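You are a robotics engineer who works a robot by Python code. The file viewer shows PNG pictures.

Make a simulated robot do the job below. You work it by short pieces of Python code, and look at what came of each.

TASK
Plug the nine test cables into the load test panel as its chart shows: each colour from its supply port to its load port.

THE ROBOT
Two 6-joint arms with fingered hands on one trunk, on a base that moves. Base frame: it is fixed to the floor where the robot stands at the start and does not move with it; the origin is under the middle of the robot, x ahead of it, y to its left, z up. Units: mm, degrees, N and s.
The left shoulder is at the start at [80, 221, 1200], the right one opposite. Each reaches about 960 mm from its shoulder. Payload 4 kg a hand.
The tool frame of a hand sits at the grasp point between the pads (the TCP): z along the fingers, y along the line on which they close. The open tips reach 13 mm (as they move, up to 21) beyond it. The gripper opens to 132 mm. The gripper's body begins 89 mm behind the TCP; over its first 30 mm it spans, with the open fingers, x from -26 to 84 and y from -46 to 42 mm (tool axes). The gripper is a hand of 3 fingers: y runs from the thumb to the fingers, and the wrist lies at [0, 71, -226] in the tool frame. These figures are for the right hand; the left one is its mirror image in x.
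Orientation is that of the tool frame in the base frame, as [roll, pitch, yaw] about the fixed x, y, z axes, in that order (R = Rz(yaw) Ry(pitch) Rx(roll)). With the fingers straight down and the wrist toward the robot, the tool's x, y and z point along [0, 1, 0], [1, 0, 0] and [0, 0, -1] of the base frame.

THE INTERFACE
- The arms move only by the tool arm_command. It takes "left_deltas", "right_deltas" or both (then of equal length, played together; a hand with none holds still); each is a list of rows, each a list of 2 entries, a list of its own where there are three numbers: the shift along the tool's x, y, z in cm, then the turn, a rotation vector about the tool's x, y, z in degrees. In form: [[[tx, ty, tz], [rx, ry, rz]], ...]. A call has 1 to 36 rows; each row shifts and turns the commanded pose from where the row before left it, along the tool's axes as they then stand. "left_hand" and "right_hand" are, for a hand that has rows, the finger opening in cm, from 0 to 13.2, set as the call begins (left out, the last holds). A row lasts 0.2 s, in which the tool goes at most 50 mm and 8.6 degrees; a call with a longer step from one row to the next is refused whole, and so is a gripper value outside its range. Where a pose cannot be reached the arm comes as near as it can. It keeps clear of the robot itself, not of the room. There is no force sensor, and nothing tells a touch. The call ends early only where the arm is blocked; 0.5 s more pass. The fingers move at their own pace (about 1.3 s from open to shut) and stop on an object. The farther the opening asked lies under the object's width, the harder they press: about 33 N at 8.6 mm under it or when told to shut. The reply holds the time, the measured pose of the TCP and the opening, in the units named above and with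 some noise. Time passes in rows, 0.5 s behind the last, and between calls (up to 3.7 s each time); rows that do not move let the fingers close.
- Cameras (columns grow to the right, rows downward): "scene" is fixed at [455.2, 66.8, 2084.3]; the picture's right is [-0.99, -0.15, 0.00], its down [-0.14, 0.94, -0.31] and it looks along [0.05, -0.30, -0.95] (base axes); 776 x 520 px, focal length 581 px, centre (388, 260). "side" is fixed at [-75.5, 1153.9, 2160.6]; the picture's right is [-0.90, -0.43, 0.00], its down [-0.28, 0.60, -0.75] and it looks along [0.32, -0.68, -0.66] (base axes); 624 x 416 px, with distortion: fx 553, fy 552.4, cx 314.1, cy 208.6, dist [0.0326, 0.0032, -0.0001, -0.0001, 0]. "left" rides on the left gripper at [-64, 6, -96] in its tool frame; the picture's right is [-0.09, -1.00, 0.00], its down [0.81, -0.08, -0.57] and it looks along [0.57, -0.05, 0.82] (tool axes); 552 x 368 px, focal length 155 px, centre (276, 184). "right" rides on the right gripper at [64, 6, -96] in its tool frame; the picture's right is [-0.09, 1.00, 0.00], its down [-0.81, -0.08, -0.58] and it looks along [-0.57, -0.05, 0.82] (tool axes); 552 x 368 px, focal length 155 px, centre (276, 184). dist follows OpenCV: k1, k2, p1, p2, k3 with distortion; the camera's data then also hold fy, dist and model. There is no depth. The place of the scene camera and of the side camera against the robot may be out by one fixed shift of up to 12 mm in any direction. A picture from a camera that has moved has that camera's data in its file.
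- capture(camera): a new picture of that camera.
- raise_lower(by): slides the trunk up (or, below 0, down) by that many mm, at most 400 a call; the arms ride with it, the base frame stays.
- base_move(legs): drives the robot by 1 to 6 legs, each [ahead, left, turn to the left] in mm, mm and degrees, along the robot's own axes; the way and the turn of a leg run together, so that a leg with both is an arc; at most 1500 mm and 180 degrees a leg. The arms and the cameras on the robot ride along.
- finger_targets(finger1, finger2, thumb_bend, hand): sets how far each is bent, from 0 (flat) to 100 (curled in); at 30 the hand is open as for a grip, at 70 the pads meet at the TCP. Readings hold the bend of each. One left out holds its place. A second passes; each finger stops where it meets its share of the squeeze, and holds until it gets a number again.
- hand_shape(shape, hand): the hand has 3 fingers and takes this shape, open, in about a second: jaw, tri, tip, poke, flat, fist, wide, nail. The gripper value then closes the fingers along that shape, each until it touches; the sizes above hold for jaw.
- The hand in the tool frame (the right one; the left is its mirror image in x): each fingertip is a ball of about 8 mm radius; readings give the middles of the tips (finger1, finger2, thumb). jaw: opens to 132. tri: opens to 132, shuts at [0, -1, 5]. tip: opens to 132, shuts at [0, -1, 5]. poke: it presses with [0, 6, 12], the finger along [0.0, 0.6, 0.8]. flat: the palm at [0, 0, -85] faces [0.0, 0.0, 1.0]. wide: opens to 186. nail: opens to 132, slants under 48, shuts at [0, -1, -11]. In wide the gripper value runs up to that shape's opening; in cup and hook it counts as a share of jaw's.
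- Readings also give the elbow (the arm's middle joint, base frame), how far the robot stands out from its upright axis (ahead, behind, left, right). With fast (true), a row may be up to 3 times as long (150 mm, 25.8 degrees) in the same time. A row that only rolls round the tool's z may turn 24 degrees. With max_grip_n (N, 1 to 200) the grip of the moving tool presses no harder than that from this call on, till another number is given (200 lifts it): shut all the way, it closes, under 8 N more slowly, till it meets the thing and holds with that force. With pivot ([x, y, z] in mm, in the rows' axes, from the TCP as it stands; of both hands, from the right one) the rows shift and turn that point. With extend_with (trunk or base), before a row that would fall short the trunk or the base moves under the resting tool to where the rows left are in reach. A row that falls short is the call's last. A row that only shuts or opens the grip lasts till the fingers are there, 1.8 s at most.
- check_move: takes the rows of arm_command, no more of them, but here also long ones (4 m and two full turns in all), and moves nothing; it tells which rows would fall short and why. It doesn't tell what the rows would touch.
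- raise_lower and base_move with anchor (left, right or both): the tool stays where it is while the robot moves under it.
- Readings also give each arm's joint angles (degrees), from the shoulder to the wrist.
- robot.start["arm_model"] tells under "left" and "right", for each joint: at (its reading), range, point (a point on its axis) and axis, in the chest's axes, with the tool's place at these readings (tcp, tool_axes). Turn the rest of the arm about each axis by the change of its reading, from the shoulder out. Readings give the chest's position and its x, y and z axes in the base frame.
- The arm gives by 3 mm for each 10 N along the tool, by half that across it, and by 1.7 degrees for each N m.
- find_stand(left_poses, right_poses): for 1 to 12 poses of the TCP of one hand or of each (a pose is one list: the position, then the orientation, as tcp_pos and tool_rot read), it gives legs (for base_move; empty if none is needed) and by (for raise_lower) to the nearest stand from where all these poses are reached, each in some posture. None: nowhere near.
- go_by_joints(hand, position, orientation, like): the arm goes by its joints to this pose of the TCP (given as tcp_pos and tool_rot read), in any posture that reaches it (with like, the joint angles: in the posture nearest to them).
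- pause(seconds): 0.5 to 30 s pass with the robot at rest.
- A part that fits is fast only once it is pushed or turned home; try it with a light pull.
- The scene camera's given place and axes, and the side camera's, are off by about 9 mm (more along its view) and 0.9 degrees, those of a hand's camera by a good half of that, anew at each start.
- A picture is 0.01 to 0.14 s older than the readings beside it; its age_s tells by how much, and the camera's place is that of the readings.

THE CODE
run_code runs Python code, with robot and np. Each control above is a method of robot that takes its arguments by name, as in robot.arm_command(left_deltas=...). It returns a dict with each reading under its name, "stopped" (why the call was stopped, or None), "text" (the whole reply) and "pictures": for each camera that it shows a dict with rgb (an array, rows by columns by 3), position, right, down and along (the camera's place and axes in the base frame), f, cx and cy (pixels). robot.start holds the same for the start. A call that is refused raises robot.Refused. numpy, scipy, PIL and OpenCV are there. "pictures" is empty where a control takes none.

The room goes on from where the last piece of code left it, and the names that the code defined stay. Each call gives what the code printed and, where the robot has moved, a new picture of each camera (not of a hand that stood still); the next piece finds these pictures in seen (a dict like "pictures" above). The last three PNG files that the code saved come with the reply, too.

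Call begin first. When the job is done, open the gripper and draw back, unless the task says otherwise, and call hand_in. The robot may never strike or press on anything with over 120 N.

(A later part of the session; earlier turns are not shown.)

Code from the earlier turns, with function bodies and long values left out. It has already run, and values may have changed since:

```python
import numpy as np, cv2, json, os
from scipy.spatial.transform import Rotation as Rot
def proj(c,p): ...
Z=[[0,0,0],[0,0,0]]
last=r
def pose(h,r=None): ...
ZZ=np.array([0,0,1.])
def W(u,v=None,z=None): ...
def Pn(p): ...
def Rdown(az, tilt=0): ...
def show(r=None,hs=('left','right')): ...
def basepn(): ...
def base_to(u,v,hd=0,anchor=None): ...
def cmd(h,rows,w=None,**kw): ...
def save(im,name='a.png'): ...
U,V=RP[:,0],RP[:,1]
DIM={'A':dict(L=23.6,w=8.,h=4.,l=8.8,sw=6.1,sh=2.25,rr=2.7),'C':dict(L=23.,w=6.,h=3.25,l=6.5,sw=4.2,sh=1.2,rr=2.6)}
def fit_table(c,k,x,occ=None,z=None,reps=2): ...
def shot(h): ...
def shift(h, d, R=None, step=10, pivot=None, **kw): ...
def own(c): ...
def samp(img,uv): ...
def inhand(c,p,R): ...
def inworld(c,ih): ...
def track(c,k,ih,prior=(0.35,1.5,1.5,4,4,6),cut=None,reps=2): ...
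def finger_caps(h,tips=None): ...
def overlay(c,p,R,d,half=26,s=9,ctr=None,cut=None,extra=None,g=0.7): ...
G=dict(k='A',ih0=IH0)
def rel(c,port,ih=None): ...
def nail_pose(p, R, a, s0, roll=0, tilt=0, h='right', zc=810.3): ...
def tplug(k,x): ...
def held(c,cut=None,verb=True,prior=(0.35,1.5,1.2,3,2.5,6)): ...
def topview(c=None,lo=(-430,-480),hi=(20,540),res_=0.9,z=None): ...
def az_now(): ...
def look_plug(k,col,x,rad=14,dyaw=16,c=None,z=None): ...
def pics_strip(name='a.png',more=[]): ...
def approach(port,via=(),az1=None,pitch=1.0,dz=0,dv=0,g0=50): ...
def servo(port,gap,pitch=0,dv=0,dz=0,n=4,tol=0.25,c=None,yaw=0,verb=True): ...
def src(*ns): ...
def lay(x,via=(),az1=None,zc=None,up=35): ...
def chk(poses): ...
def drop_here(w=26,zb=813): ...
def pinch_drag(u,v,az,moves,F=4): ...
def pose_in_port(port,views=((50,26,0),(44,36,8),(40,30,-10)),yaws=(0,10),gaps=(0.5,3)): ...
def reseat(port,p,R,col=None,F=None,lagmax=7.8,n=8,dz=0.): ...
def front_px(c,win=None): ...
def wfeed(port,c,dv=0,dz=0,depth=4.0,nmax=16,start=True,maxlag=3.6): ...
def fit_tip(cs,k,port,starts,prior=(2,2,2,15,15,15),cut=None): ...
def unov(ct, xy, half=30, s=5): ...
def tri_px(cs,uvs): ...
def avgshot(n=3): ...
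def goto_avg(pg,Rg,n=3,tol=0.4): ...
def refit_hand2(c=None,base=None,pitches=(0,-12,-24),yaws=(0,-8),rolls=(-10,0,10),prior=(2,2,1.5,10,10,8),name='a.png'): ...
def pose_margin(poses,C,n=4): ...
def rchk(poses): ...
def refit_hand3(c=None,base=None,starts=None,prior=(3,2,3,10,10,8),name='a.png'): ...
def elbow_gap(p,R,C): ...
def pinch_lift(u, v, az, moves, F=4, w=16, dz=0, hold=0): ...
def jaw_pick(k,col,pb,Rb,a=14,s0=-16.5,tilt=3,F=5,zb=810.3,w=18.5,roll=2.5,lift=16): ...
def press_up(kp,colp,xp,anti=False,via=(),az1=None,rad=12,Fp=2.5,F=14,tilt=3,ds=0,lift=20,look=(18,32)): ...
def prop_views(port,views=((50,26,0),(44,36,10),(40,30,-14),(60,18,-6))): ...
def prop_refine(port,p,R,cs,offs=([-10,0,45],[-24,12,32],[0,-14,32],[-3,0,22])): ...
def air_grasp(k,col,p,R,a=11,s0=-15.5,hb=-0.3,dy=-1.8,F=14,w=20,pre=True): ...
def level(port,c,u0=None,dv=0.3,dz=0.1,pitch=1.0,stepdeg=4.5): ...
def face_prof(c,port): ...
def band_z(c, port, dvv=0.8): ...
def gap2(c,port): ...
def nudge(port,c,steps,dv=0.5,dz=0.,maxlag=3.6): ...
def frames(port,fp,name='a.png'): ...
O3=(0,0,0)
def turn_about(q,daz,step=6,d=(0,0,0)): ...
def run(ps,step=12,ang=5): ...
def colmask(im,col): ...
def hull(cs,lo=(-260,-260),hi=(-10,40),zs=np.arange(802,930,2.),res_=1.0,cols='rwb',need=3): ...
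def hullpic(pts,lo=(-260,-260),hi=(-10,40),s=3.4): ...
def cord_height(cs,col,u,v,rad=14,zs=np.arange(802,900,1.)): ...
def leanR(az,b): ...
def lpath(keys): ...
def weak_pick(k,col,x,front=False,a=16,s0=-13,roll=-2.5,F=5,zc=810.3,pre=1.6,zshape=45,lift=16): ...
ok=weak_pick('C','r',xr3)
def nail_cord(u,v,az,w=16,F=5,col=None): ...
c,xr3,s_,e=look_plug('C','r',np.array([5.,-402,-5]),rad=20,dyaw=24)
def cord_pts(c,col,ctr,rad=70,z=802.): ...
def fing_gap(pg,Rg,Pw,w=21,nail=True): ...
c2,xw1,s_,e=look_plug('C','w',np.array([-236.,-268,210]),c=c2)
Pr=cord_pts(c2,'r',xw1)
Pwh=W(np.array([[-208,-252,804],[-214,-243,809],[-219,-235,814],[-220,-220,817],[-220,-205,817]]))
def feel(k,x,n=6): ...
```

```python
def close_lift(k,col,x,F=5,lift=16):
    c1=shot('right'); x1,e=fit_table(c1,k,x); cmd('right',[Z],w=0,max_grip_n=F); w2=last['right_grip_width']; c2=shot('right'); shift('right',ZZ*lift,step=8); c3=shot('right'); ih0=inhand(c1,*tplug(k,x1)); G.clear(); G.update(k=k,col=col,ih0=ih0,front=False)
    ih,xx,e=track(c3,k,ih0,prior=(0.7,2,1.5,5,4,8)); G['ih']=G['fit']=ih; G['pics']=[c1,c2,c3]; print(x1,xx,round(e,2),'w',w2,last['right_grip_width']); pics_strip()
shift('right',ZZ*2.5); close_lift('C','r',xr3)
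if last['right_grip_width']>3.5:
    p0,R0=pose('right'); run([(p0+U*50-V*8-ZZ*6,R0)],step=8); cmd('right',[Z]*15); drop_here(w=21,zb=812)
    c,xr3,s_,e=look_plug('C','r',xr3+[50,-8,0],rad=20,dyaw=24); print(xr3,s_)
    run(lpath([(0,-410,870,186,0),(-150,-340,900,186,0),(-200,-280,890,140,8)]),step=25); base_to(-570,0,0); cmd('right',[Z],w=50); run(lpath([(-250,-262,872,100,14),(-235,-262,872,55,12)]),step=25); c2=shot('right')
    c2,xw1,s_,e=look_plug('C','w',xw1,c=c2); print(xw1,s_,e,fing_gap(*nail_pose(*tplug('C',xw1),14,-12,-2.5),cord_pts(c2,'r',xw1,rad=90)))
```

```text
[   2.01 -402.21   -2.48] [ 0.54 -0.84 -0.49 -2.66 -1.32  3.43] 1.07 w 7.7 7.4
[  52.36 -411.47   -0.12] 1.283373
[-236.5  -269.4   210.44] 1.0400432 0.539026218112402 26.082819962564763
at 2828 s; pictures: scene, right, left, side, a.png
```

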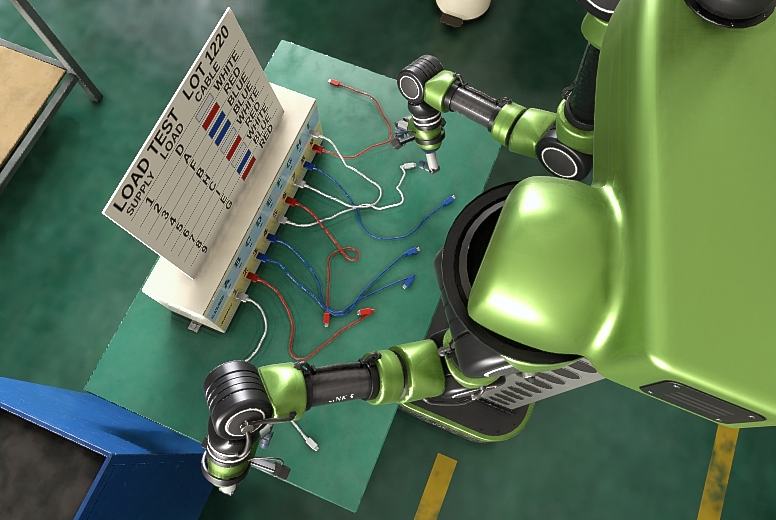

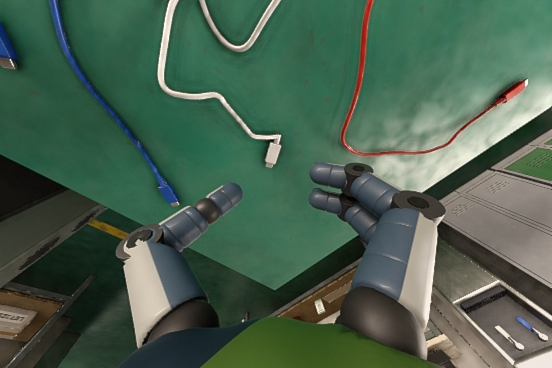

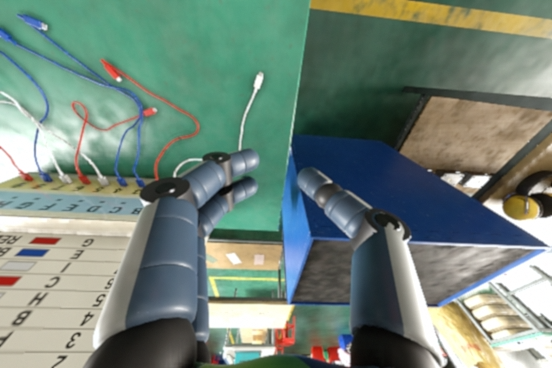

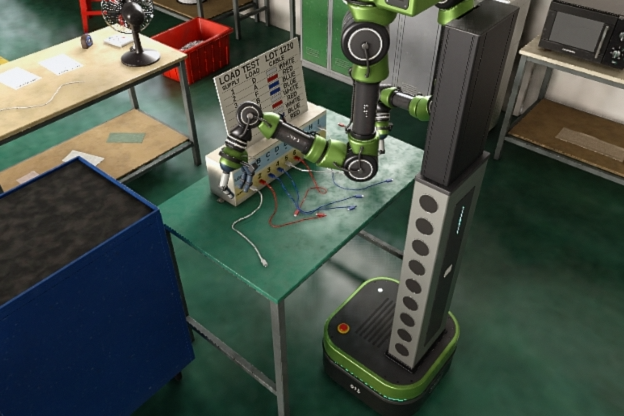

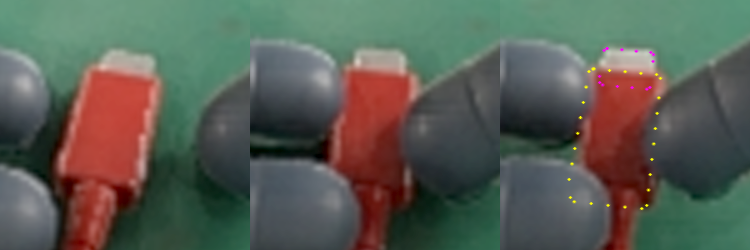

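```python
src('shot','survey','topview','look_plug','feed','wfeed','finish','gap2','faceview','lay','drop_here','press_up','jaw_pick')
show()
```

```text
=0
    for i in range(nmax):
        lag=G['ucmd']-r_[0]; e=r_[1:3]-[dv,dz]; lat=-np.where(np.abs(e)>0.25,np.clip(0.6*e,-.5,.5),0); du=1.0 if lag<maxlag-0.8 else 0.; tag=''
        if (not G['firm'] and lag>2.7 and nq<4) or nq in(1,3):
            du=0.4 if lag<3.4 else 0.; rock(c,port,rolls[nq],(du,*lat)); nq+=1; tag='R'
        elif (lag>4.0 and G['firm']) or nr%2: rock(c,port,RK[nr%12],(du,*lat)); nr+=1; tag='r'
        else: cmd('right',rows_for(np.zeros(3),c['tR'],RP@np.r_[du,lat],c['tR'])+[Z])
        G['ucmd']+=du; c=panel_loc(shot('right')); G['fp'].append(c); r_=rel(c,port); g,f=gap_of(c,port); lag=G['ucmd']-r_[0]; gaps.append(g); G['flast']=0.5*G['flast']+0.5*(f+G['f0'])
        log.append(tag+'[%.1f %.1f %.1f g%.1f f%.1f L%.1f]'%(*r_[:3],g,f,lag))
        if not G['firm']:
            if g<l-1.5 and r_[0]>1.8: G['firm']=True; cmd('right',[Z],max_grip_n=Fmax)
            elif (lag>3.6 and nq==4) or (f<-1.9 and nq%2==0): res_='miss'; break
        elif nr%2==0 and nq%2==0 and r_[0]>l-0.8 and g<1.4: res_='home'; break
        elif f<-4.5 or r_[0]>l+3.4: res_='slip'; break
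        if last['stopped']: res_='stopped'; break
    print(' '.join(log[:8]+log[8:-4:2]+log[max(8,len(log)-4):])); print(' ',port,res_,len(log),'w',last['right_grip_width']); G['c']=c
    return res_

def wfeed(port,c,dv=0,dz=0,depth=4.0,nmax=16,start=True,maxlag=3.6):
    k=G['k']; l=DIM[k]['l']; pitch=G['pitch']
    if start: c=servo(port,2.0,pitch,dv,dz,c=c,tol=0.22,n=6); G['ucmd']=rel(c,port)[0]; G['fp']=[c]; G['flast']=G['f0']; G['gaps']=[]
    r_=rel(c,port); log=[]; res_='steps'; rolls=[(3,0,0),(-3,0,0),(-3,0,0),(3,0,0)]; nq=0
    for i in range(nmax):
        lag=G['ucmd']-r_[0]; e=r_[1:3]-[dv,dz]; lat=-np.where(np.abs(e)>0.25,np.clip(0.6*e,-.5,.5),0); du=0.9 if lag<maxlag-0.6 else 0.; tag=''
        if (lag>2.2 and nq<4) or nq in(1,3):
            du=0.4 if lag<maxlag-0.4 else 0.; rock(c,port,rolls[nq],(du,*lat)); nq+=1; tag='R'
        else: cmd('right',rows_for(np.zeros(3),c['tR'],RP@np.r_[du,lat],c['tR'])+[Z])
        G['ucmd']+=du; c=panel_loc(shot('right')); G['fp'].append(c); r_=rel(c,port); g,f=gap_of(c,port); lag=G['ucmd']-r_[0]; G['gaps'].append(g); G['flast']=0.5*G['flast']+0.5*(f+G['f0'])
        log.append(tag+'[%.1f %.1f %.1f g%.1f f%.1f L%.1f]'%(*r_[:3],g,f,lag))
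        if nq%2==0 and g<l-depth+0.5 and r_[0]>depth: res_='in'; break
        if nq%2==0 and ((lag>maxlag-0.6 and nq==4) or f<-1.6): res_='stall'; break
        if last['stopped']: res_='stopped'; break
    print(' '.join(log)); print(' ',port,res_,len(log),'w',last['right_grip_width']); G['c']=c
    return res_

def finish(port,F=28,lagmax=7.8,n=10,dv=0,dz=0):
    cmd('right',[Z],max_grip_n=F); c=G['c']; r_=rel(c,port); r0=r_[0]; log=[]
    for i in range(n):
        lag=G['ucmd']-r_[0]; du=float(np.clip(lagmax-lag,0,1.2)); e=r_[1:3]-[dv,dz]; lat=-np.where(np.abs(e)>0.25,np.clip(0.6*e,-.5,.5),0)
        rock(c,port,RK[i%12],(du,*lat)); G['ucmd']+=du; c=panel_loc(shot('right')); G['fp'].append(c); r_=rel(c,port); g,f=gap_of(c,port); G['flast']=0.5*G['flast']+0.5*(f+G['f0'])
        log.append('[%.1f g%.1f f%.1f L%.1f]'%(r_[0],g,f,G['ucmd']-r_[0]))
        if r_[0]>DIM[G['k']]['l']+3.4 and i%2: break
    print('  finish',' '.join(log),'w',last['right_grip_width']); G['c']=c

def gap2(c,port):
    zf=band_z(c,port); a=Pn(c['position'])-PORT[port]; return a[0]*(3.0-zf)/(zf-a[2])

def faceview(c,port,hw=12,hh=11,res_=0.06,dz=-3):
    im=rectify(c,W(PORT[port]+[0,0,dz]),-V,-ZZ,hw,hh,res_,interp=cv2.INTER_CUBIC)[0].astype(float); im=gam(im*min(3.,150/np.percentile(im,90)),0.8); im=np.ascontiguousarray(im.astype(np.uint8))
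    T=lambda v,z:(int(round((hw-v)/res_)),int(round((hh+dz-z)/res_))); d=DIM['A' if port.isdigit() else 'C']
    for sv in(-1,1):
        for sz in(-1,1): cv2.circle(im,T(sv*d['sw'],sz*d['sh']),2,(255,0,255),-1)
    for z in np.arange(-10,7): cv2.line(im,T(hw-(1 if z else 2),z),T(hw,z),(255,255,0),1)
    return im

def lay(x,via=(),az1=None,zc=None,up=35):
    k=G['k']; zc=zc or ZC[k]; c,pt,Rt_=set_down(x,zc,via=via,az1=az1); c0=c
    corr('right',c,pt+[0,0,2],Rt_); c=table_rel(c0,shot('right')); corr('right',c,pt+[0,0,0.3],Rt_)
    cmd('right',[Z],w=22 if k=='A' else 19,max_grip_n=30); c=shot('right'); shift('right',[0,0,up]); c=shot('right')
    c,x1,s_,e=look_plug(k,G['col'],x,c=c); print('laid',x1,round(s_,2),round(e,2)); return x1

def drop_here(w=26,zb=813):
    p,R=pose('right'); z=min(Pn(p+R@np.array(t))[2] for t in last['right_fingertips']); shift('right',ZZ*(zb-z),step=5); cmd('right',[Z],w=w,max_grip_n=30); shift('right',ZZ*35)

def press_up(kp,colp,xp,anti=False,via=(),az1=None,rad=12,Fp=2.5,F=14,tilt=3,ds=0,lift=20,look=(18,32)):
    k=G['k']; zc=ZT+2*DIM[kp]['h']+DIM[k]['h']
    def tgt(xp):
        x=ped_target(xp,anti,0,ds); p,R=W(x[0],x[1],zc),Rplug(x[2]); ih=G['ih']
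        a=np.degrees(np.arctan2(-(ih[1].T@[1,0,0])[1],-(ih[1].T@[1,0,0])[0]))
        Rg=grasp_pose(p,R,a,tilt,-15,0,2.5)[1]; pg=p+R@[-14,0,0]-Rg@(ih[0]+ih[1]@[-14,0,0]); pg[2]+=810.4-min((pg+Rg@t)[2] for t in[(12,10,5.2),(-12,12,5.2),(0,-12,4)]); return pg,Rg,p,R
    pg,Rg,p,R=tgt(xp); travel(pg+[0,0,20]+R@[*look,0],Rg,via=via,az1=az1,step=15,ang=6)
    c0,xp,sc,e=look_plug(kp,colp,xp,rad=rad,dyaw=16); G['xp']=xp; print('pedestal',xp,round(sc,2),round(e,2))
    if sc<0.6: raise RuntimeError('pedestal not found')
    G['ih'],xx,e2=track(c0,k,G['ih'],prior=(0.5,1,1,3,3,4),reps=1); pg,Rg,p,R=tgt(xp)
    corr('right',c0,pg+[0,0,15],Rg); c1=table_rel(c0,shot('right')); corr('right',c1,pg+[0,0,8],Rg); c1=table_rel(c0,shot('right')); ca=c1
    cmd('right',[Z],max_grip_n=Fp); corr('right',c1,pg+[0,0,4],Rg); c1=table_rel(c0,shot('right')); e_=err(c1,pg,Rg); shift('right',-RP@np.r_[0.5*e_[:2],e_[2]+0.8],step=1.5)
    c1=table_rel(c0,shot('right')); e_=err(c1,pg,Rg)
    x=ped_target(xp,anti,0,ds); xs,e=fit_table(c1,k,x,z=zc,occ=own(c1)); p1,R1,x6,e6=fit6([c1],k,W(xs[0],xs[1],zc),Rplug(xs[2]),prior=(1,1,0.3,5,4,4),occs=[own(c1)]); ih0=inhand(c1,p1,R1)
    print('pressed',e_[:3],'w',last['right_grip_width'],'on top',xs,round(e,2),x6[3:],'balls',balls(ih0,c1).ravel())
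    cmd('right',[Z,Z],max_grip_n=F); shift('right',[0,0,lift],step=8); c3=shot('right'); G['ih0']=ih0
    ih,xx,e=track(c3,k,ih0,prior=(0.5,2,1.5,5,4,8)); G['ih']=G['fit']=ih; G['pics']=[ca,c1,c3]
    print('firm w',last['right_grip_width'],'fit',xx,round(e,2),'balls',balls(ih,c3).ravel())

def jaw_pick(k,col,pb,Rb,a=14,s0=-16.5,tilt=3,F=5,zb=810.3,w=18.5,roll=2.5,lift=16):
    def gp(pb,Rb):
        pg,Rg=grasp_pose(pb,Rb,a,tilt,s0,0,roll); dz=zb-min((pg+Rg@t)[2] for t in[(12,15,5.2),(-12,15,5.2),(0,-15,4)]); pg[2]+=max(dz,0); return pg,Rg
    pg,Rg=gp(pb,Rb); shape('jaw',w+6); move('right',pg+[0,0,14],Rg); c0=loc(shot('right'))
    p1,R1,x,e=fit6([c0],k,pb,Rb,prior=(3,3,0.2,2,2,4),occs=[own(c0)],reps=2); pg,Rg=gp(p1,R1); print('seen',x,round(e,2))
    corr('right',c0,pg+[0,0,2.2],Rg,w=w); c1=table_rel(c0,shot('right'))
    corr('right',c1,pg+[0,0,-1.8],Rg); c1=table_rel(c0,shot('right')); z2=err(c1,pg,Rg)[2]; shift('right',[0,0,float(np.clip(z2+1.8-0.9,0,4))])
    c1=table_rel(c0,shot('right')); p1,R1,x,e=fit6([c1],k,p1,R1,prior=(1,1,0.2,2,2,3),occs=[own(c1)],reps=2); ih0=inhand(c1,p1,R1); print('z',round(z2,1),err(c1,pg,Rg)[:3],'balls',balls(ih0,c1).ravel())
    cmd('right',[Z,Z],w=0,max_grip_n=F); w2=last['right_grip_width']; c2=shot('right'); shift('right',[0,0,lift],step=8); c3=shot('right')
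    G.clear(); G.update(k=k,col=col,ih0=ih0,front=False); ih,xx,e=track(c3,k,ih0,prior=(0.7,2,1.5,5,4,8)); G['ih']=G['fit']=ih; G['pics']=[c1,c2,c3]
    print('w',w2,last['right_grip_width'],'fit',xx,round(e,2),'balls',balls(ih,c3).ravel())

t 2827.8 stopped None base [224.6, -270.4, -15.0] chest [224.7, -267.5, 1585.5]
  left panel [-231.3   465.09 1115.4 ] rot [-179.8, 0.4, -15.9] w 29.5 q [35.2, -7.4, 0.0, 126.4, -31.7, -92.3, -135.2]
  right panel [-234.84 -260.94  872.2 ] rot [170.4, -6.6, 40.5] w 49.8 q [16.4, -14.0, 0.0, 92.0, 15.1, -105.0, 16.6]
at 2828 s; pictures: none, as the robot has not moved
```

```python
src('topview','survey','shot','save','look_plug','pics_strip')
r=robot.capture(camera='scene'); c=r['pictures']['scene']
import inspect
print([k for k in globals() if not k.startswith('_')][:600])
```

```text
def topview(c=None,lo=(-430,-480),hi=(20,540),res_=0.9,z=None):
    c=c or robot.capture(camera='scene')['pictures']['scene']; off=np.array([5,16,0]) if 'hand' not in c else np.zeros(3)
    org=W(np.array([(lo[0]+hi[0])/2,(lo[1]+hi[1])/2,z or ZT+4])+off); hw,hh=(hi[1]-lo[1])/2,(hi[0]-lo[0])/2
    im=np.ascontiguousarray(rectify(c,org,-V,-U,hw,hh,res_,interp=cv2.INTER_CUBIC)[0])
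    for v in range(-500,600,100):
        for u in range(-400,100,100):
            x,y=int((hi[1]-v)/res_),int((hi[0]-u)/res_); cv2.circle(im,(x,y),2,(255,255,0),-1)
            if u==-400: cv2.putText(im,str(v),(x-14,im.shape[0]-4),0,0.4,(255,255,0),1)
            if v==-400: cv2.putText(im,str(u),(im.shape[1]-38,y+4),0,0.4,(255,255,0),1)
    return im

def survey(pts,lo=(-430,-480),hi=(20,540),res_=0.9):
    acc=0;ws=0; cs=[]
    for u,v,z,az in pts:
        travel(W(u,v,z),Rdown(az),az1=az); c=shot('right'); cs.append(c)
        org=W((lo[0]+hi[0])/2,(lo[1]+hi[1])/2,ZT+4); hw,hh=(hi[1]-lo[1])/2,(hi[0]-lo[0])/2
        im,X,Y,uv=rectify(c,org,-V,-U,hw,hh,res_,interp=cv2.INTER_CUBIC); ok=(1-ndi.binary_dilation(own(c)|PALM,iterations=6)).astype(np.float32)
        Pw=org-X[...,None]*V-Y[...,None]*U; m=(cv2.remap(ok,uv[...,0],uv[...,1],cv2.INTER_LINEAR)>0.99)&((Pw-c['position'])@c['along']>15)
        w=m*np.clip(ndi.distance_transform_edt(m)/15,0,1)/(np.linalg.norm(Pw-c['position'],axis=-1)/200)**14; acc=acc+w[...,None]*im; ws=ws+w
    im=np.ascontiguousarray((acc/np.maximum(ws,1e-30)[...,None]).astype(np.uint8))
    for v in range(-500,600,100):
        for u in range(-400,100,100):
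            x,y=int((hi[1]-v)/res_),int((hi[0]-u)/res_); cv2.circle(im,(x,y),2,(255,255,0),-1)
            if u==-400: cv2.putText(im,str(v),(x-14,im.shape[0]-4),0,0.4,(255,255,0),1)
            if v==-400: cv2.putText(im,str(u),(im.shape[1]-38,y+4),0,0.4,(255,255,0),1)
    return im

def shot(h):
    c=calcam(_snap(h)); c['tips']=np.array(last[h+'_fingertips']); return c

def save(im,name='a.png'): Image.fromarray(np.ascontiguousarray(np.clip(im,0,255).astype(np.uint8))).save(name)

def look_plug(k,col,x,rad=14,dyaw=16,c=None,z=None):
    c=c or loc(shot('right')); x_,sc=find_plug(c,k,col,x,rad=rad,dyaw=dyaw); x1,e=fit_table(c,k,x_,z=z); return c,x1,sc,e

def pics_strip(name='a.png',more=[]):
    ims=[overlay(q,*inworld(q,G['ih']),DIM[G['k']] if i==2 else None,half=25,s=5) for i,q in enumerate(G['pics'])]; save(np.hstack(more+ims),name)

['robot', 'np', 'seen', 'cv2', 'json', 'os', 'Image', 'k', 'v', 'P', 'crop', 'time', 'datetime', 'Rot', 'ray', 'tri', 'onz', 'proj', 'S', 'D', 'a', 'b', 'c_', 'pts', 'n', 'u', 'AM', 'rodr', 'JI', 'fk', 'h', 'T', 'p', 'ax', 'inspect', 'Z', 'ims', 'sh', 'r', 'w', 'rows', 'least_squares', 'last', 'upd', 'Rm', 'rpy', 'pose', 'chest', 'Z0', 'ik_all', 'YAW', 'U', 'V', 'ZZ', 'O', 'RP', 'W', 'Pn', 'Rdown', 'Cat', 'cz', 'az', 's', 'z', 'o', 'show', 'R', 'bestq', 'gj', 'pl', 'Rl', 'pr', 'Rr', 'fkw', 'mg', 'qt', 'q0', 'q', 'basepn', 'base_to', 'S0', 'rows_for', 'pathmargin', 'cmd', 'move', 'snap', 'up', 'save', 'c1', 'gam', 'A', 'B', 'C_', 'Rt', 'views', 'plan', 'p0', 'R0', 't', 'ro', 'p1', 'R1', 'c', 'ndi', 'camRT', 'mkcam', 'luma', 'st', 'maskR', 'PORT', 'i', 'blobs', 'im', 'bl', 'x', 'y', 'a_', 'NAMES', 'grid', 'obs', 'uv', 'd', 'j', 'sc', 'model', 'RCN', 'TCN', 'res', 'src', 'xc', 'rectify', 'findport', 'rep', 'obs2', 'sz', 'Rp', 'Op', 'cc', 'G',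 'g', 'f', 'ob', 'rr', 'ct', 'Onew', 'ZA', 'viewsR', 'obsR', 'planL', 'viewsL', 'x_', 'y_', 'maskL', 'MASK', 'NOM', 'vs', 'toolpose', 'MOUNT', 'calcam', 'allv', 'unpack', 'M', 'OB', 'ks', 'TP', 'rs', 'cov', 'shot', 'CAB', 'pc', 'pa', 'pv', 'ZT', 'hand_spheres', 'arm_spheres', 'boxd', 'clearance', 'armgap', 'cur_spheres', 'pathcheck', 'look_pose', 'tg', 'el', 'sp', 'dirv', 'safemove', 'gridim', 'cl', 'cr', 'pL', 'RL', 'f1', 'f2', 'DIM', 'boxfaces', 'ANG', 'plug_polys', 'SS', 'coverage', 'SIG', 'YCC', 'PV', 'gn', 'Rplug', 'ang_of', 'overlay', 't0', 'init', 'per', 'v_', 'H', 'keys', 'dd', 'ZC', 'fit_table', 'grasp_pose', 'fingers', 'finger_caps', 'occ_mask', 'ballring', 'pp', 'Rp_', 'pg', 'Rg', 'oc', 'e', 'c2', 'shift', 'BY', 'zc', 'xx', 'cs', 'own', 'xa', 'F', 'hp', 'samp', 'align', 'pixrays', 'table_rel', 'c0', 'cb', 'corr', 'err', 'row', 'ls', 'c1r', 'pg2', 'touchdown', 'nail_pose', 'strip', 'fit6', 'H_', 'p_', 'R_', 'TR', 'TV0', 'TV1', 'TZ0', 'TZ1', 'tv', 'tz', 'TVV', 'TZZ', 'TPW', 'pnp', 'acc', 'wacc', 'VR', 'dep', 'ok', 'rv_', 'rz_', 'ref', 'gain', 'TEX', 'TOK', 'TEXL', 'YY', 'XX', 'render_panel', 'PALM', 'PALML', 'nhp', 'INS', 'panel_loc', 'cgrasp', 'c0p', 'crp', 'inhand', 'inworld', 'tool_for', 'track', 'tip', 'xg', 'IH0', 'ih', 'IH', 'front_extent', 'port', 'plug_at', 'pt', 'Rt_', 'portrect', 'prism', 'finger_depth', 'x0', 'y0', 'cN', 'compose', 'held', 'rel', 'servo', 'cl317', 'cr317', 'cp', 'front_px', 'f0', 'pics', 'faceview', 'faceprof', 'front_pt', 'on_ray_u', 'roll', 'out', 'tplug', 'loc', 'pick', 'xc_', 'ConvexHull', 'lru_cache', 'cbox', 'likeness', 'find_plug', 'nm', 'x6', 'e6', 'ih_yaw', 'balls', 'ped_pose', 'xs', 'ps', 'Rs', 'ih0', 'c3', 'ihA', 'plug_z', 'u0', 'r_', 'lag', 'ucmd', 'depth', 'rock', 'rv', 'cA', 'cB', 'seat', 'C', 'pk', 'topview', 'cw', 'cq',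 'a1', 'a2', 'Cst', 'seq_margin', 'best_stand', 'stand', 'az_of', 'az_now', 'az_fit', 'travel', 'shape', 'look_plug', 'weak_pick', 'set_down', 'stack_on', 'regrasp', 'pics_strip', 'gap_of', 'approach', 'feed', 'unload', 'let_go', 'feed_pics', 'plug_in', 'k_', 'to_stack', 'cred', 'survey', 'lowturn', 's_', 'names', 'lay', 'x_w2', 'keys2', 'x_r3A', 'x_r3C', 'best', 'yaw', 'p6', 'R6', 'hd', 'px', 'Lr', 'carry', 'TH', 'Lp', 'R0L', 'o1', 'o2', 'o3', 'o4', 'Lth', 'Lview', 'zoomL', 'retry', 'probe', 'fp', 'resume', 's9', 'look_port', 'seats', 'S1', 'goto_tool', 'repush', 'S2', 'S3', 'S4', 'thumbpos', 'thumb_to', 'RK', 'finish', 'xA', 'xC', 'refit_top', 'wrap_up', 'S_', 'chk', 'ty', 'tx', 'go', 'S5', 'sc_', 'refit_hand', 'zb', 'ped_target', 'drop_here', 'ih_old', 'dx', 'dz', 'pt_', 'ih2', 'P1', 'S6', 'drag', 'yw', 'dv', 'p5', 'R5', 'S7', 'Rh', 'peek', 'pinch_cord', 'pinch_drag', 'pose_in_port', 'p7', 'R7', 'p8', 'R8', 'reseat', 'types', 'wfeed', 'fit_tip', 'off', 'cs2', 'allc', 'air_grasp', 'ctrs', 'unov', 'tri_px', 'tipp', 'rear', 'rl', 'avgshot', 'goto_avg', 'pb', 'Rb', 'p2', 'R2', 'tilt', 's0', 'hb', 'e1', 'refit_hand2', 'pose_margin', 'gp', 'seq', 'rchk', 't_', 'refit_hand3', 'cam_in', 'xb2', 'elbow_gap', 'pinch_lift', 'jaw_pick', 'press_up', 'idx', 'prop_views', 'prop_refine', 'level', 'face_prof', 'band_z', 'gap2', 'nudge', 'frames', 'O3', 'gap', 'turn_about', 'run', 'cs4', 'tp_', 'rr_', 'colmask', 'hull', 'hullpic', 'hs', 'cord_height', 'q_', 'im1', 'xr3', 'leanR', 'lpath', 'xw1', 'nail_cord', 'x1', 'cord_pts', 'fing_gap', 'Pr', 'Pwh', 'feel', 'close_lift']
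at 2828 s; pictures: none, as the robot has not moved
```

```python
save(topview(),'a.png'); c=shot('right'); save(cv2.resize(c['rgb'],None,fx=2,fy=2,interpolation=cv2.INTER_CUBIC),'b.png')
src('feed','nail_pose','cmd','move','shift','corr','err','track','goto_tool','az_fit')
```

```text
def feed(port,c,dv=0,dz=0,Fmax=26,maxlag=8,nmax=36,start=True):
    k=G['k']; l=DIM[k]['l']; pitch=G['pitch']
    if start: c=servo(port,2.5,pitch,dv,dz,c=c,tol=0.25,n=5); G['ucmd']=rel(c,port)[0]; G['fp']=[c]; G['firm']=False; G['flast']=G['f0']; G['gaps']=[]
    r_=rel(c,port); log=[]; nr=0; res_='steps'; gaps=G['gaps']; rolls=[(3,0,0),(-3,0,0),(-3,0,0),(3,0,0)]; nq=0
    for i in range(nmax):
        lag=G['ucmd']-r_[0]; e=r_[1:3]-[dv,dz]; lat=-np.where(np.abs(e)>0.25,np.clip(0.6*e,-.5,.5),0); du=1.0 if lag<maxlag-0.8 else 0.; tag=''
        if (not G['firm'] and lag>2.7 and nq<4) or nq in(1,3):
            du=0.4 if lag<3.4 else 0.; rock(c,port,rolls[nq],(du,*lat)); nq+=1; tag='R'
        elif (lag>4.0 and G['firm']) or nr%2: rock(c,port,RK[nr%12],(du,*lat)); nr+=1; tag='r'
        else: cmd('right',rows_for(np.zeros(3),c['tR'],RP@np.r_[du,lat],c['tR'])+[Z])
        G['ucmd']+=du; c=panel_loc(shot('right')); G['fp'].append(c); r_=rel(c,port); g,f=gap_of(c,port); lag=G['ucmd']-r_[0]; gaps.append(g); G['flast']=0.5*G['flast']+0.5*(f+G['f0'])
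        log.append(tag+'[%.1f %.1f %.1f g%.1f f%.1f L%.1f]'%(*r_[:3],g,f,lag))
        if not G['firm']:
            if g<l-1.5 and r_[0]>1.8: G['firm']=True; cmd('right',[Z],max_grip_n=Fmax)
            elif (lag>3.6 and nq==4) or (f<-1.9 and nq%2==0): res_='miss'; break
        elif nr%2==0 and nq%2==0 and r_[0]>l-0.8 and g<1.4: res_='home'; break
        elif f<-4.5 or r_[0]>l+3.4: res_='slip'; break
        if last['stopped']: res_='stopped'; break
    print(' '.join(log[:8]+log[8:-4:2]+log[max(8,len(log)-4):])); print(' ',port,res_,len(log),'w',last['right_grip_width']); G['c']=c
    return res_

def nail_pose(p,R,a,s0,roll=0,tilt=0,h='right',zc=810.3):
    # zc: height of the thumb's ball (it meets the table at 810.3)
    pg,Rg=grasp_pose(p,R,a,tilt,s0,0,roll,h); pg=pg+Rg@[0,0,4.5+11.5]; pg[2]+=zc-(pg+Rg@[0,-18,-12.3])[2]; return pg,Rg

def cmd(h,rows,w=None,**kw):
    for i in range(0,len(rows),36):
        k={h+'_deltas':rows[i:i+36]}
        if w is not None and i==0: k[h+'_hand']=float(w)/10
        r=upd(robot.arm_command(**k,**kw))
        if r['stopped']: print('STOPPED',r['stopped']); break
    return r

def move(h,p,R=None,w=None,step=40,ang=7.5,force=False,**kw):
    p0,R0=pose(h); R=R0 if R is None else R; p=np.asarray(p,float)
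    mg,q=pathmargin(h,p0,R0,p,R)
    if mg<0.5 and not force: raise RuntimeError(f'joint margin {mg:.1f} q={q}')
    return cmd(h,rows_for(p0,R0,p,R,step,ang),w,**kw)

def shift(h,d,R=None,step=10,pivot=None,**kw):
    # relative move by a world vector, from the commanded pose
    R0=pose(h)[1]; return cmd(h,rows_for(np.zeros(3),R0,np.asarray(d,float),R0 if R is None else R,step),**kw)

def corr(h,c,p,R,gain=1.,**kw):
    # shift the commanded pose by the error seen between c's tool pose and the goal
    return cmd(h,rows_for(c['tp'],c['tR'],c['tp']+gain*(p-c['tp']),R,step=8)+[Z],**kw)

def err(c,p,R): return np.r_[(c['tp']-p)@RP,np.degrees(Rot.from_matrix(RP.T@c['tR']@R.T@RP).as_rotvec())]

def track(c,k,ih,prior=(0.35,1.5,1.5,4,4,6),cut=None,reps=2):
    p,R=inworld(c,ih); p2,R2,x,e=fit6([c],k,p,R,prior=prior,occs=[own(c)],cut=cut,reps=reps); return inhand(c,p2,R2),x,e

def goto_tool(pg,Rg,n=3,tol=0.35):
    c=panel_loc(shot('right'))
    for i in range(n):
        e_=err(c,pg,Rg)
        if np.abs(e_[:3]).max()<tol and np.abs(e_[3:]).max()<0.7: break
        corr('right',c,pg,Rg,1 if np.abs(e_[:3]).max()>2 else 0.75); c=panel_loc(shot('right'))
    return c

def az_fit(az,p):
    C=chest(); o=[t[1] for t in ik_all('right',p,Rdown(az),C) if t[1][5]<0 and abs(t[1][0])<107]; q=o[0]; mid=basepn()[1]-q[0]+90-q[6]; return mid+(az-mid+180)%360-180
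at 2828 s; pictures: a.png, b.png
```

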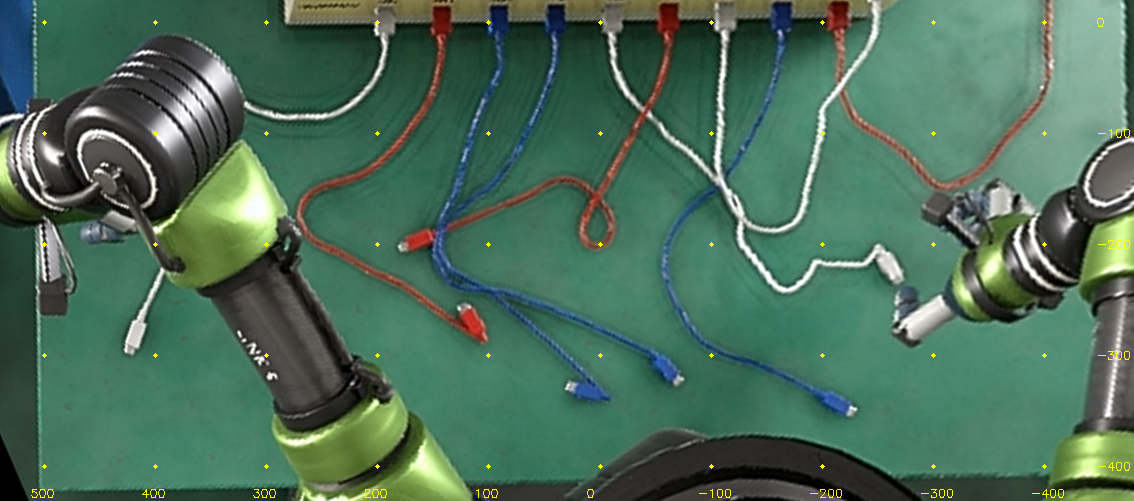

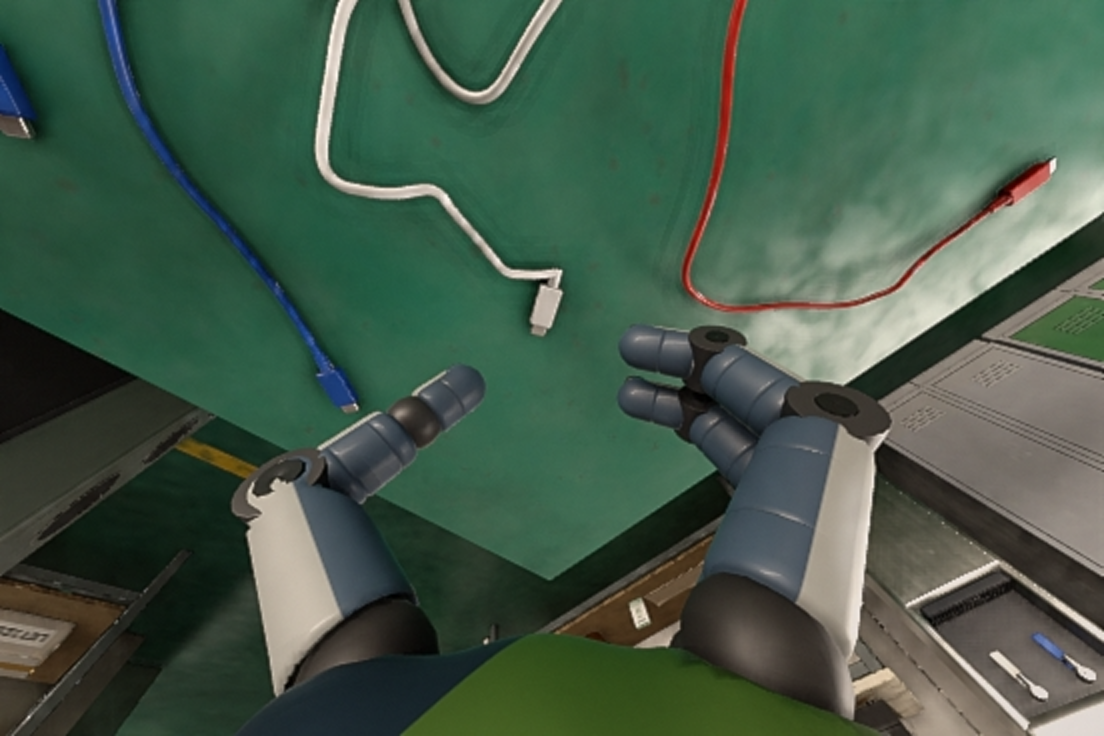

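```python
ok=weak_pick('C','w',xw1,s0=-12,a=14); print(ok); pics_strip(); show()
```

```text
pick [-237.41 -269.73  211.17] sc 1.10 z 0.1 [-0.51  0.86  0.07] w 6.8 6.4 fit [ 0.14 -0.63 -0.12  0.06 -1.48  0.53] 0.71
True
t 2836.2 stopped None base [224.6, -270.4, -15.0] chest [225.7, -267.9, 1586.5]
  left panel [-231.49  465.03 1115.5 ] rot [-179.8, 0.4, -15.9] w 29.5 q [35.2, -7.4, 0.0, 126.5, -31.6, -92.3, -135.3]
  right panel [-222.76 -257.74  812.6 ] rot [-177.2, -1.1, 29.5] w 6.4 q [16.4, -0.7, 0.0, 66.3, 20.6, -103.2, 26.4]
at 2836 s; pictures: scene, right, side, a.png
```

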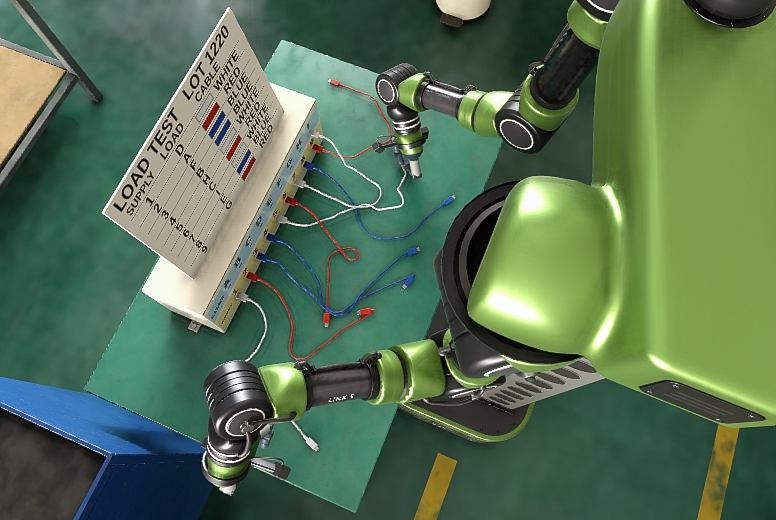

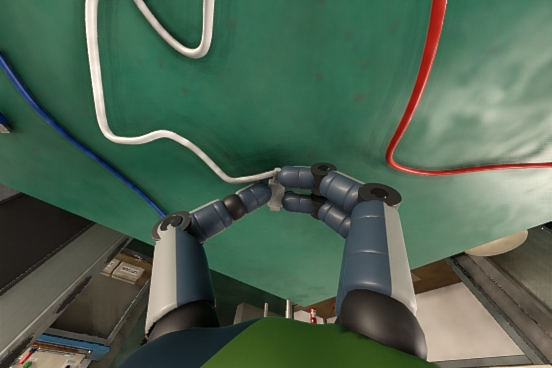

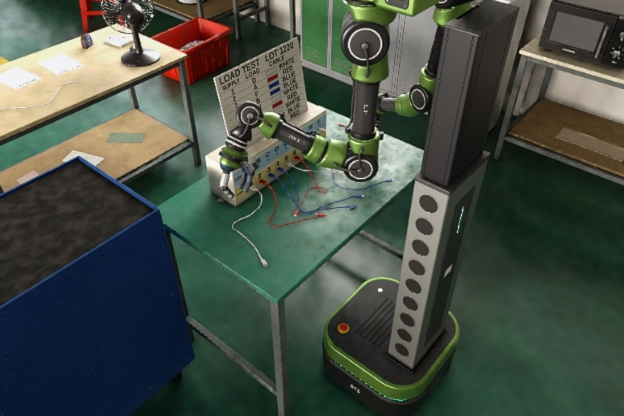

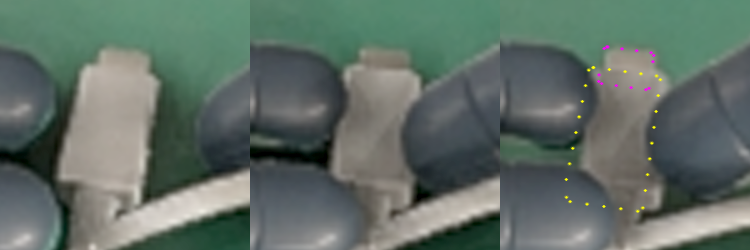

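```python
def gw(): return last['right_grip_width']
L=Rdown(az_now()).T@pose('right')[1]
print(az_now(), np.degrees(Rot.from_matrix(L).as_rotvec()))
for z1,le in ((845,0),(850,6),(860,10)):
    ps=lpath([(-225,-252,z1,50,le/2),(-222,-235,z1,90,le),(-205,-205,z1+15,135,le/2),(-170,-175,900,185,0)])
    print(z1,le,chk(ps))
```

```text
44.309263654959494 [ 2.8   1.1  -0.03]
845 0 {'joint': 2, 'table': 4, 'panel': 122, 'arm': 295}
850 6 {'joint': 6, 'table': 5, 'panel': 139, 'arm': 295}
860 10 {'joint': 6, 'table': 7, 'panel': 141, 'arm': 295}
at 2836 s; pictures: none, as the robot has not moved
```

```python
ims=[]
for k_ in [(-225,-252,845,50,3),(-222,-235,850,90,6),(-205,-205,865,135,3),(-170,-175,895,185,0)]:
    run(lpath([k_])); c=shot('right'); ims.append(c['rgb']); print(k_,gw())
    if gw()<5.6: break
while len(ims)<4: ims.append(ims[0]*0)
save(np.vstack([np.hstack(ims[:2]),np.hstack(ims[2:])]))
```

```text
(-225, -252, 845, 50, 3) 6.4
(-222, -235, 850, 90, 6) 6.3
(-205, -205, 865, 135, 3) 6.3
(-170, -175, 895, 185, 0) 6.3
at 2845 s; pictures: scene, right, side, a.png
```

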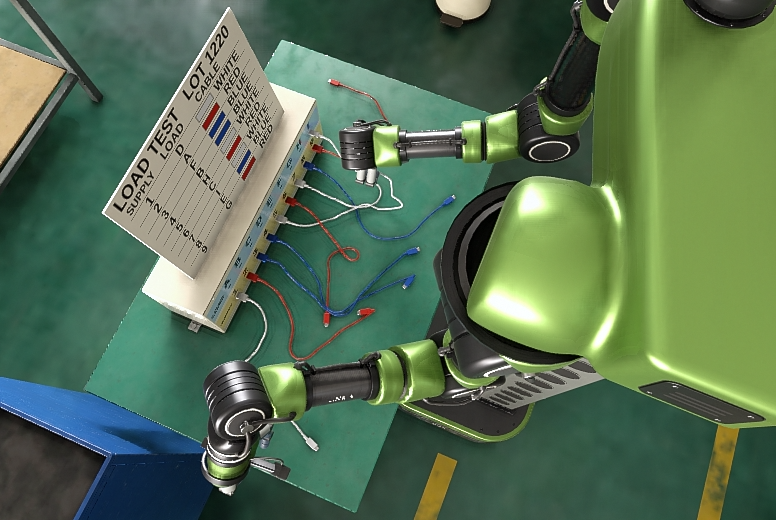

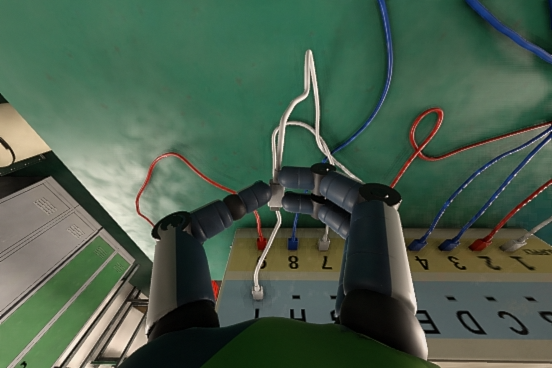

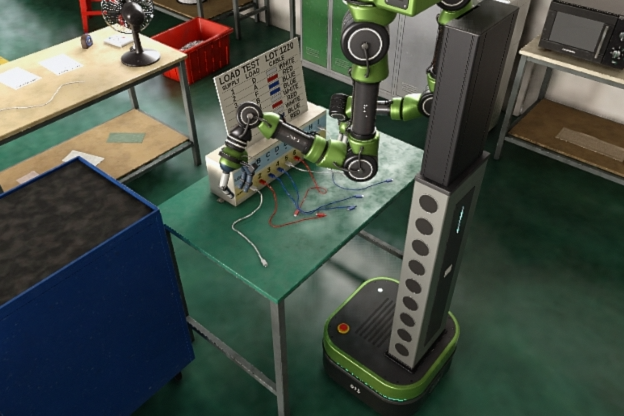

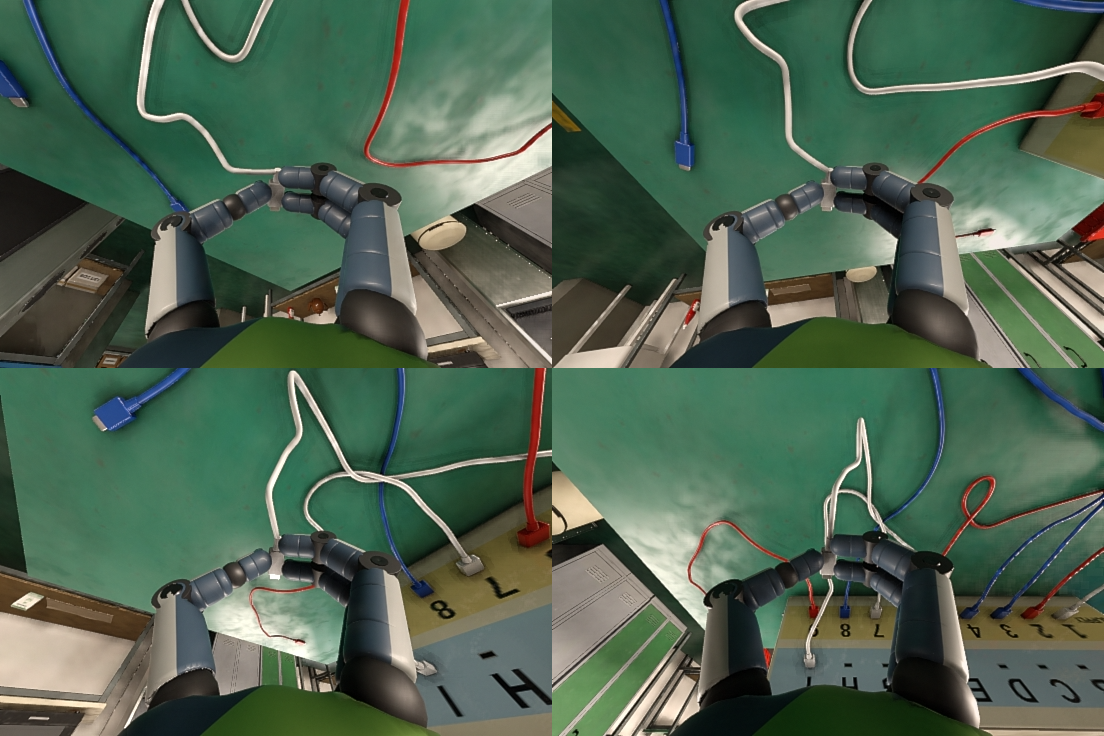

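```python
c=shot('right'); held(c)
c=approach('H',via=[W(-110,-158,908)],az1=None); print(rel(c,'H'),gw())
save(np.hstack([overlay(c,*inworld(c,G['ih']),d,half=25,s=8) for d in (None,DIM['C'])]))
```

```text
in hand [ 0.05 -0.11 -0.14 -0.3  -0.24  0.98] 0.97 w 6.3
  in hand [ 0.06 -1.51 -0.08 -1.9  -0.71  2.17] 0.96 w 6.3
  in hand [ 0.1  -1.56  0.03 -1.18  0.92  3.51] 0.86 w 6.3
  front extents at home [ 2.4  -2.75 -0.73  3.71  7.98] f0 -0.31
[-15.58   0.02  -0.34   0.84   0.28   0.19] 6.3
at 2849 s; pictures: scene, right, side, a.png
```

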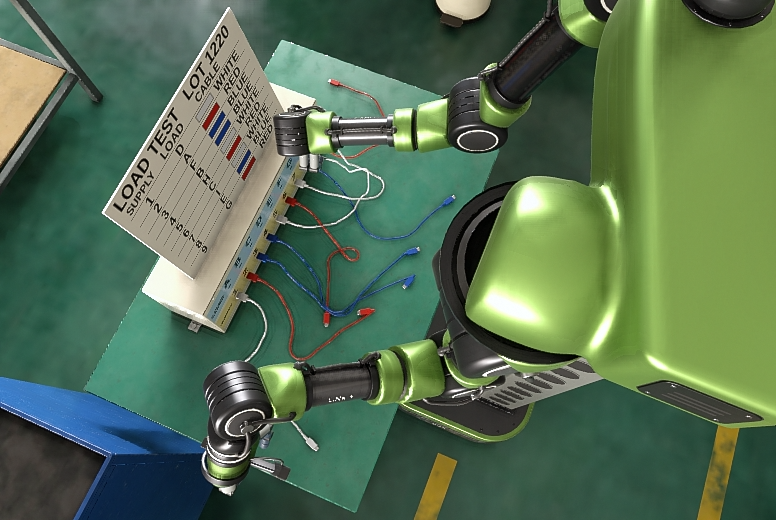

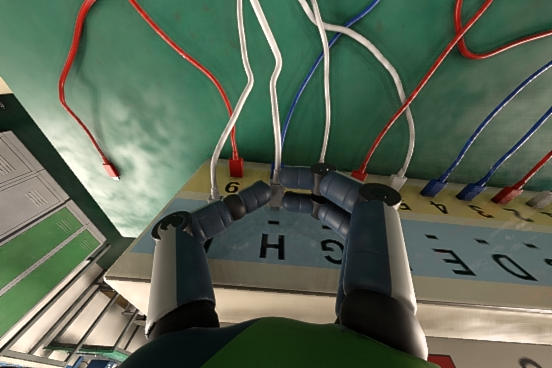

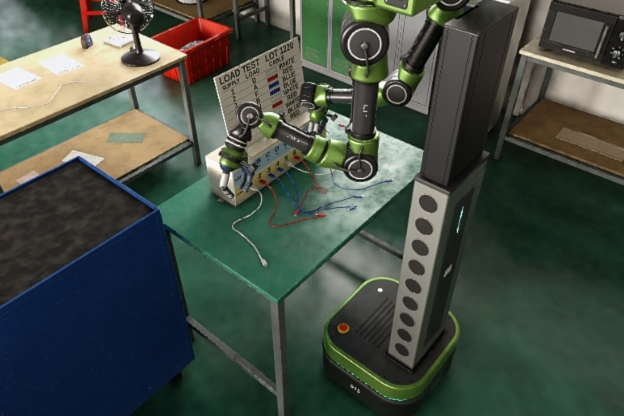

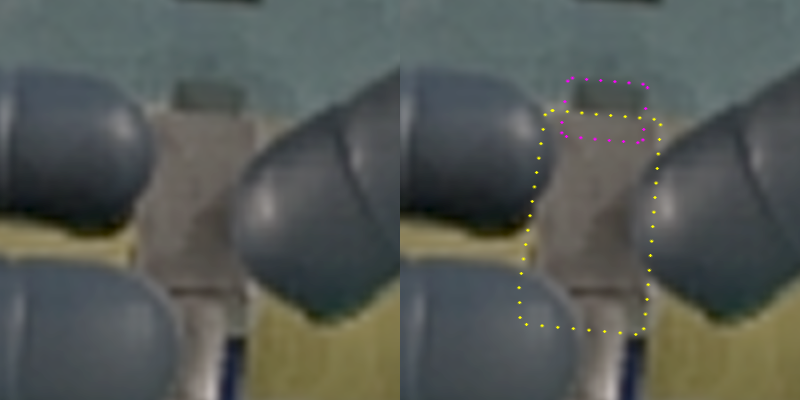

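```python
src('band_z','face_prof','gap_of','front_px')
port='H'
c=servo(port,2.5,1.0,0,0.5,c=c); G['ucmd']=rel(c,port)[0]; G['fp']=[c]
c=nudge(port,c,[O3]*4,dv=0,dz=0.5,maxlag=2.0); frames(port,G['fp'])
```

```text
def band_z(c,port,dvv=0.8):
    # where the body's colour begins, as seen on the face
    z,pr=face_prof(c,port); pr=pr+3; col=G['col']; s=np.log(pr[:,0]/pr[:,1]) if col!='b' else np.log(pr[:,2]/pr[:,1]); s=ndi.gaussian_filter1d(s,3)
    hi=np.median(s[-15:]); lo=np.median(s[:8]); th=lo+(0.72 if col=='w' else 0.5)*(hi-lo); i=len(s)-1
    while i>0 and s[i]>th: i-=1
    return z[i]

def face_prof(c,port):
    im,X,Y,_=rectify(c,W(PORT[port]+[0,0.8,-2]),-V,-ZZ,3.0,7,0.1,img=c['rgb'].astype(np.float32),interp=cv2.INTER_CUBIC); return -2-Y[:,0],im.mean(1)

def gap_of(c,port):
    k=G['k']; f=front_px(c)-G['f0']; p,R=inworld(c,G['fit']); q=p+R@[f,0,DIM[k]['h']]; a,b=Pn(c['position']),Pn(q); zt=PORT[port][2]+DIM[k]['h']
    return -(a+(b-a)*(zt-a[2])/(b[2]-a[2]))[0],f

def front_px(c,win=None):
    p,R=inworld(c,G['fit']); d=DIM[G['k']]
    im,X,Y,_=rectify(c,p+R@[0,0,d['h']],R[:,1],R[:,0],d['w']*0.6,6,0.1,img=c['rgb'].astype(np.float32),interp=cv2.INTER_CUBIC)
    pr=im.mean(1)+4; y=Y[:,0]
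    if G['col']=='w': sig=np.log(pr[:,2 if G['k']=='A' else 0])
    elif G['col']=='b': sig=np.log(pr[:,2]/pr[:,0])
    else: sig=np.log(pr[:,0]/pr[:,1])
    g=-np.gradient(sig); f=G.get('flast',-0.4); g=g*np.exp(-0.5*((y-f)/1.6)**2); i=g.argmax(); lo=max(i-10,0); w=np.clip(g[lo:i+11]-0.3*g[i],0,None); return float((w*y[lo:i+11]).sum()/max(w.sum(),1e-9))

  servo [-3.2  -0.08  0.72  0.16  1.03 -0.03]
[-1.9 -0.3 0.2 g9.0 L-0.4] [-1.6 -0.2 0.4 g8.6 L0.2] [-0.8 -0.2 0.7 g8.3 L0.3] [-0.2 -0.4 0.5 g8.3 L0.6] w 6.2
at 2852 s; pictures: scene, right, side, a.png
```

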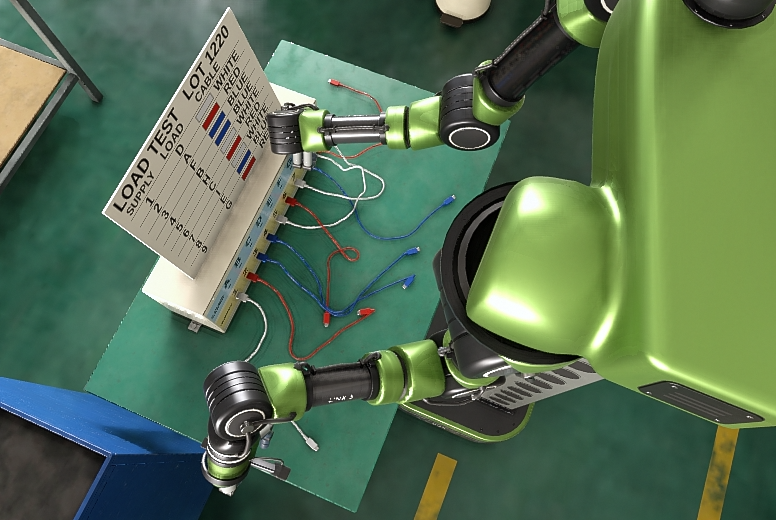

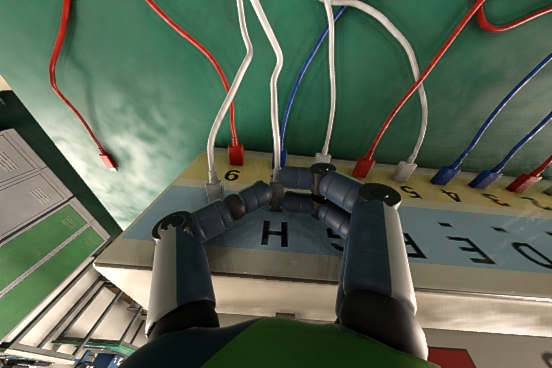

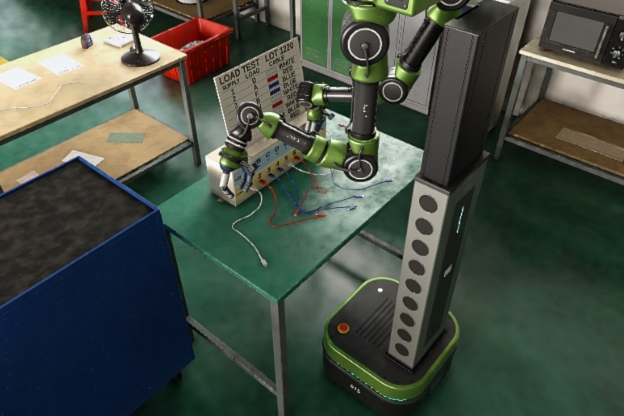

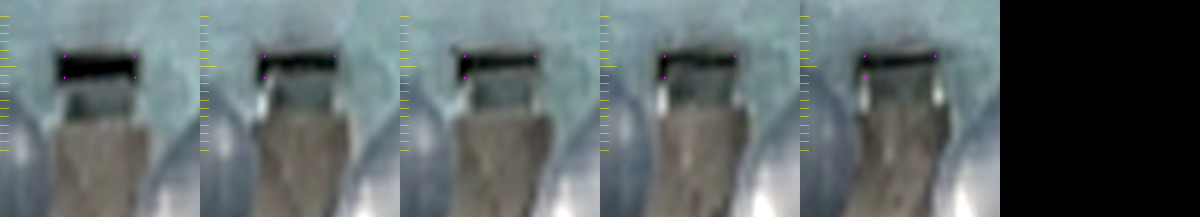

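```python
shift('right',-U*3.0); c=servo(port,3.2,1.0,0,1.7); G['ucmd']=rel(c,port)[0]; G['fp']=[c]
c=nudge(port,c,[O3]*5,dv=0,dz=1.7,maxlag=2.0); frames(port,G['fp'])
```

```text
servo [-3.32  0.66  1.9   0.18  1.09 -0.02]
[-2.7 -0.5 1.7 g7.4 L0.3] [-1.9 -0.1 2.2 g6.9 L0.4] [-0.7 -0.2 1.5 g3.3 L0.1] [-0.6 -0.2 1.6 g6.4 L0.9] [-0.2 -0.4 1.9 g6.9 L1.4] w 4.7
at 2858 s; pictures: scene, side, a.png
```

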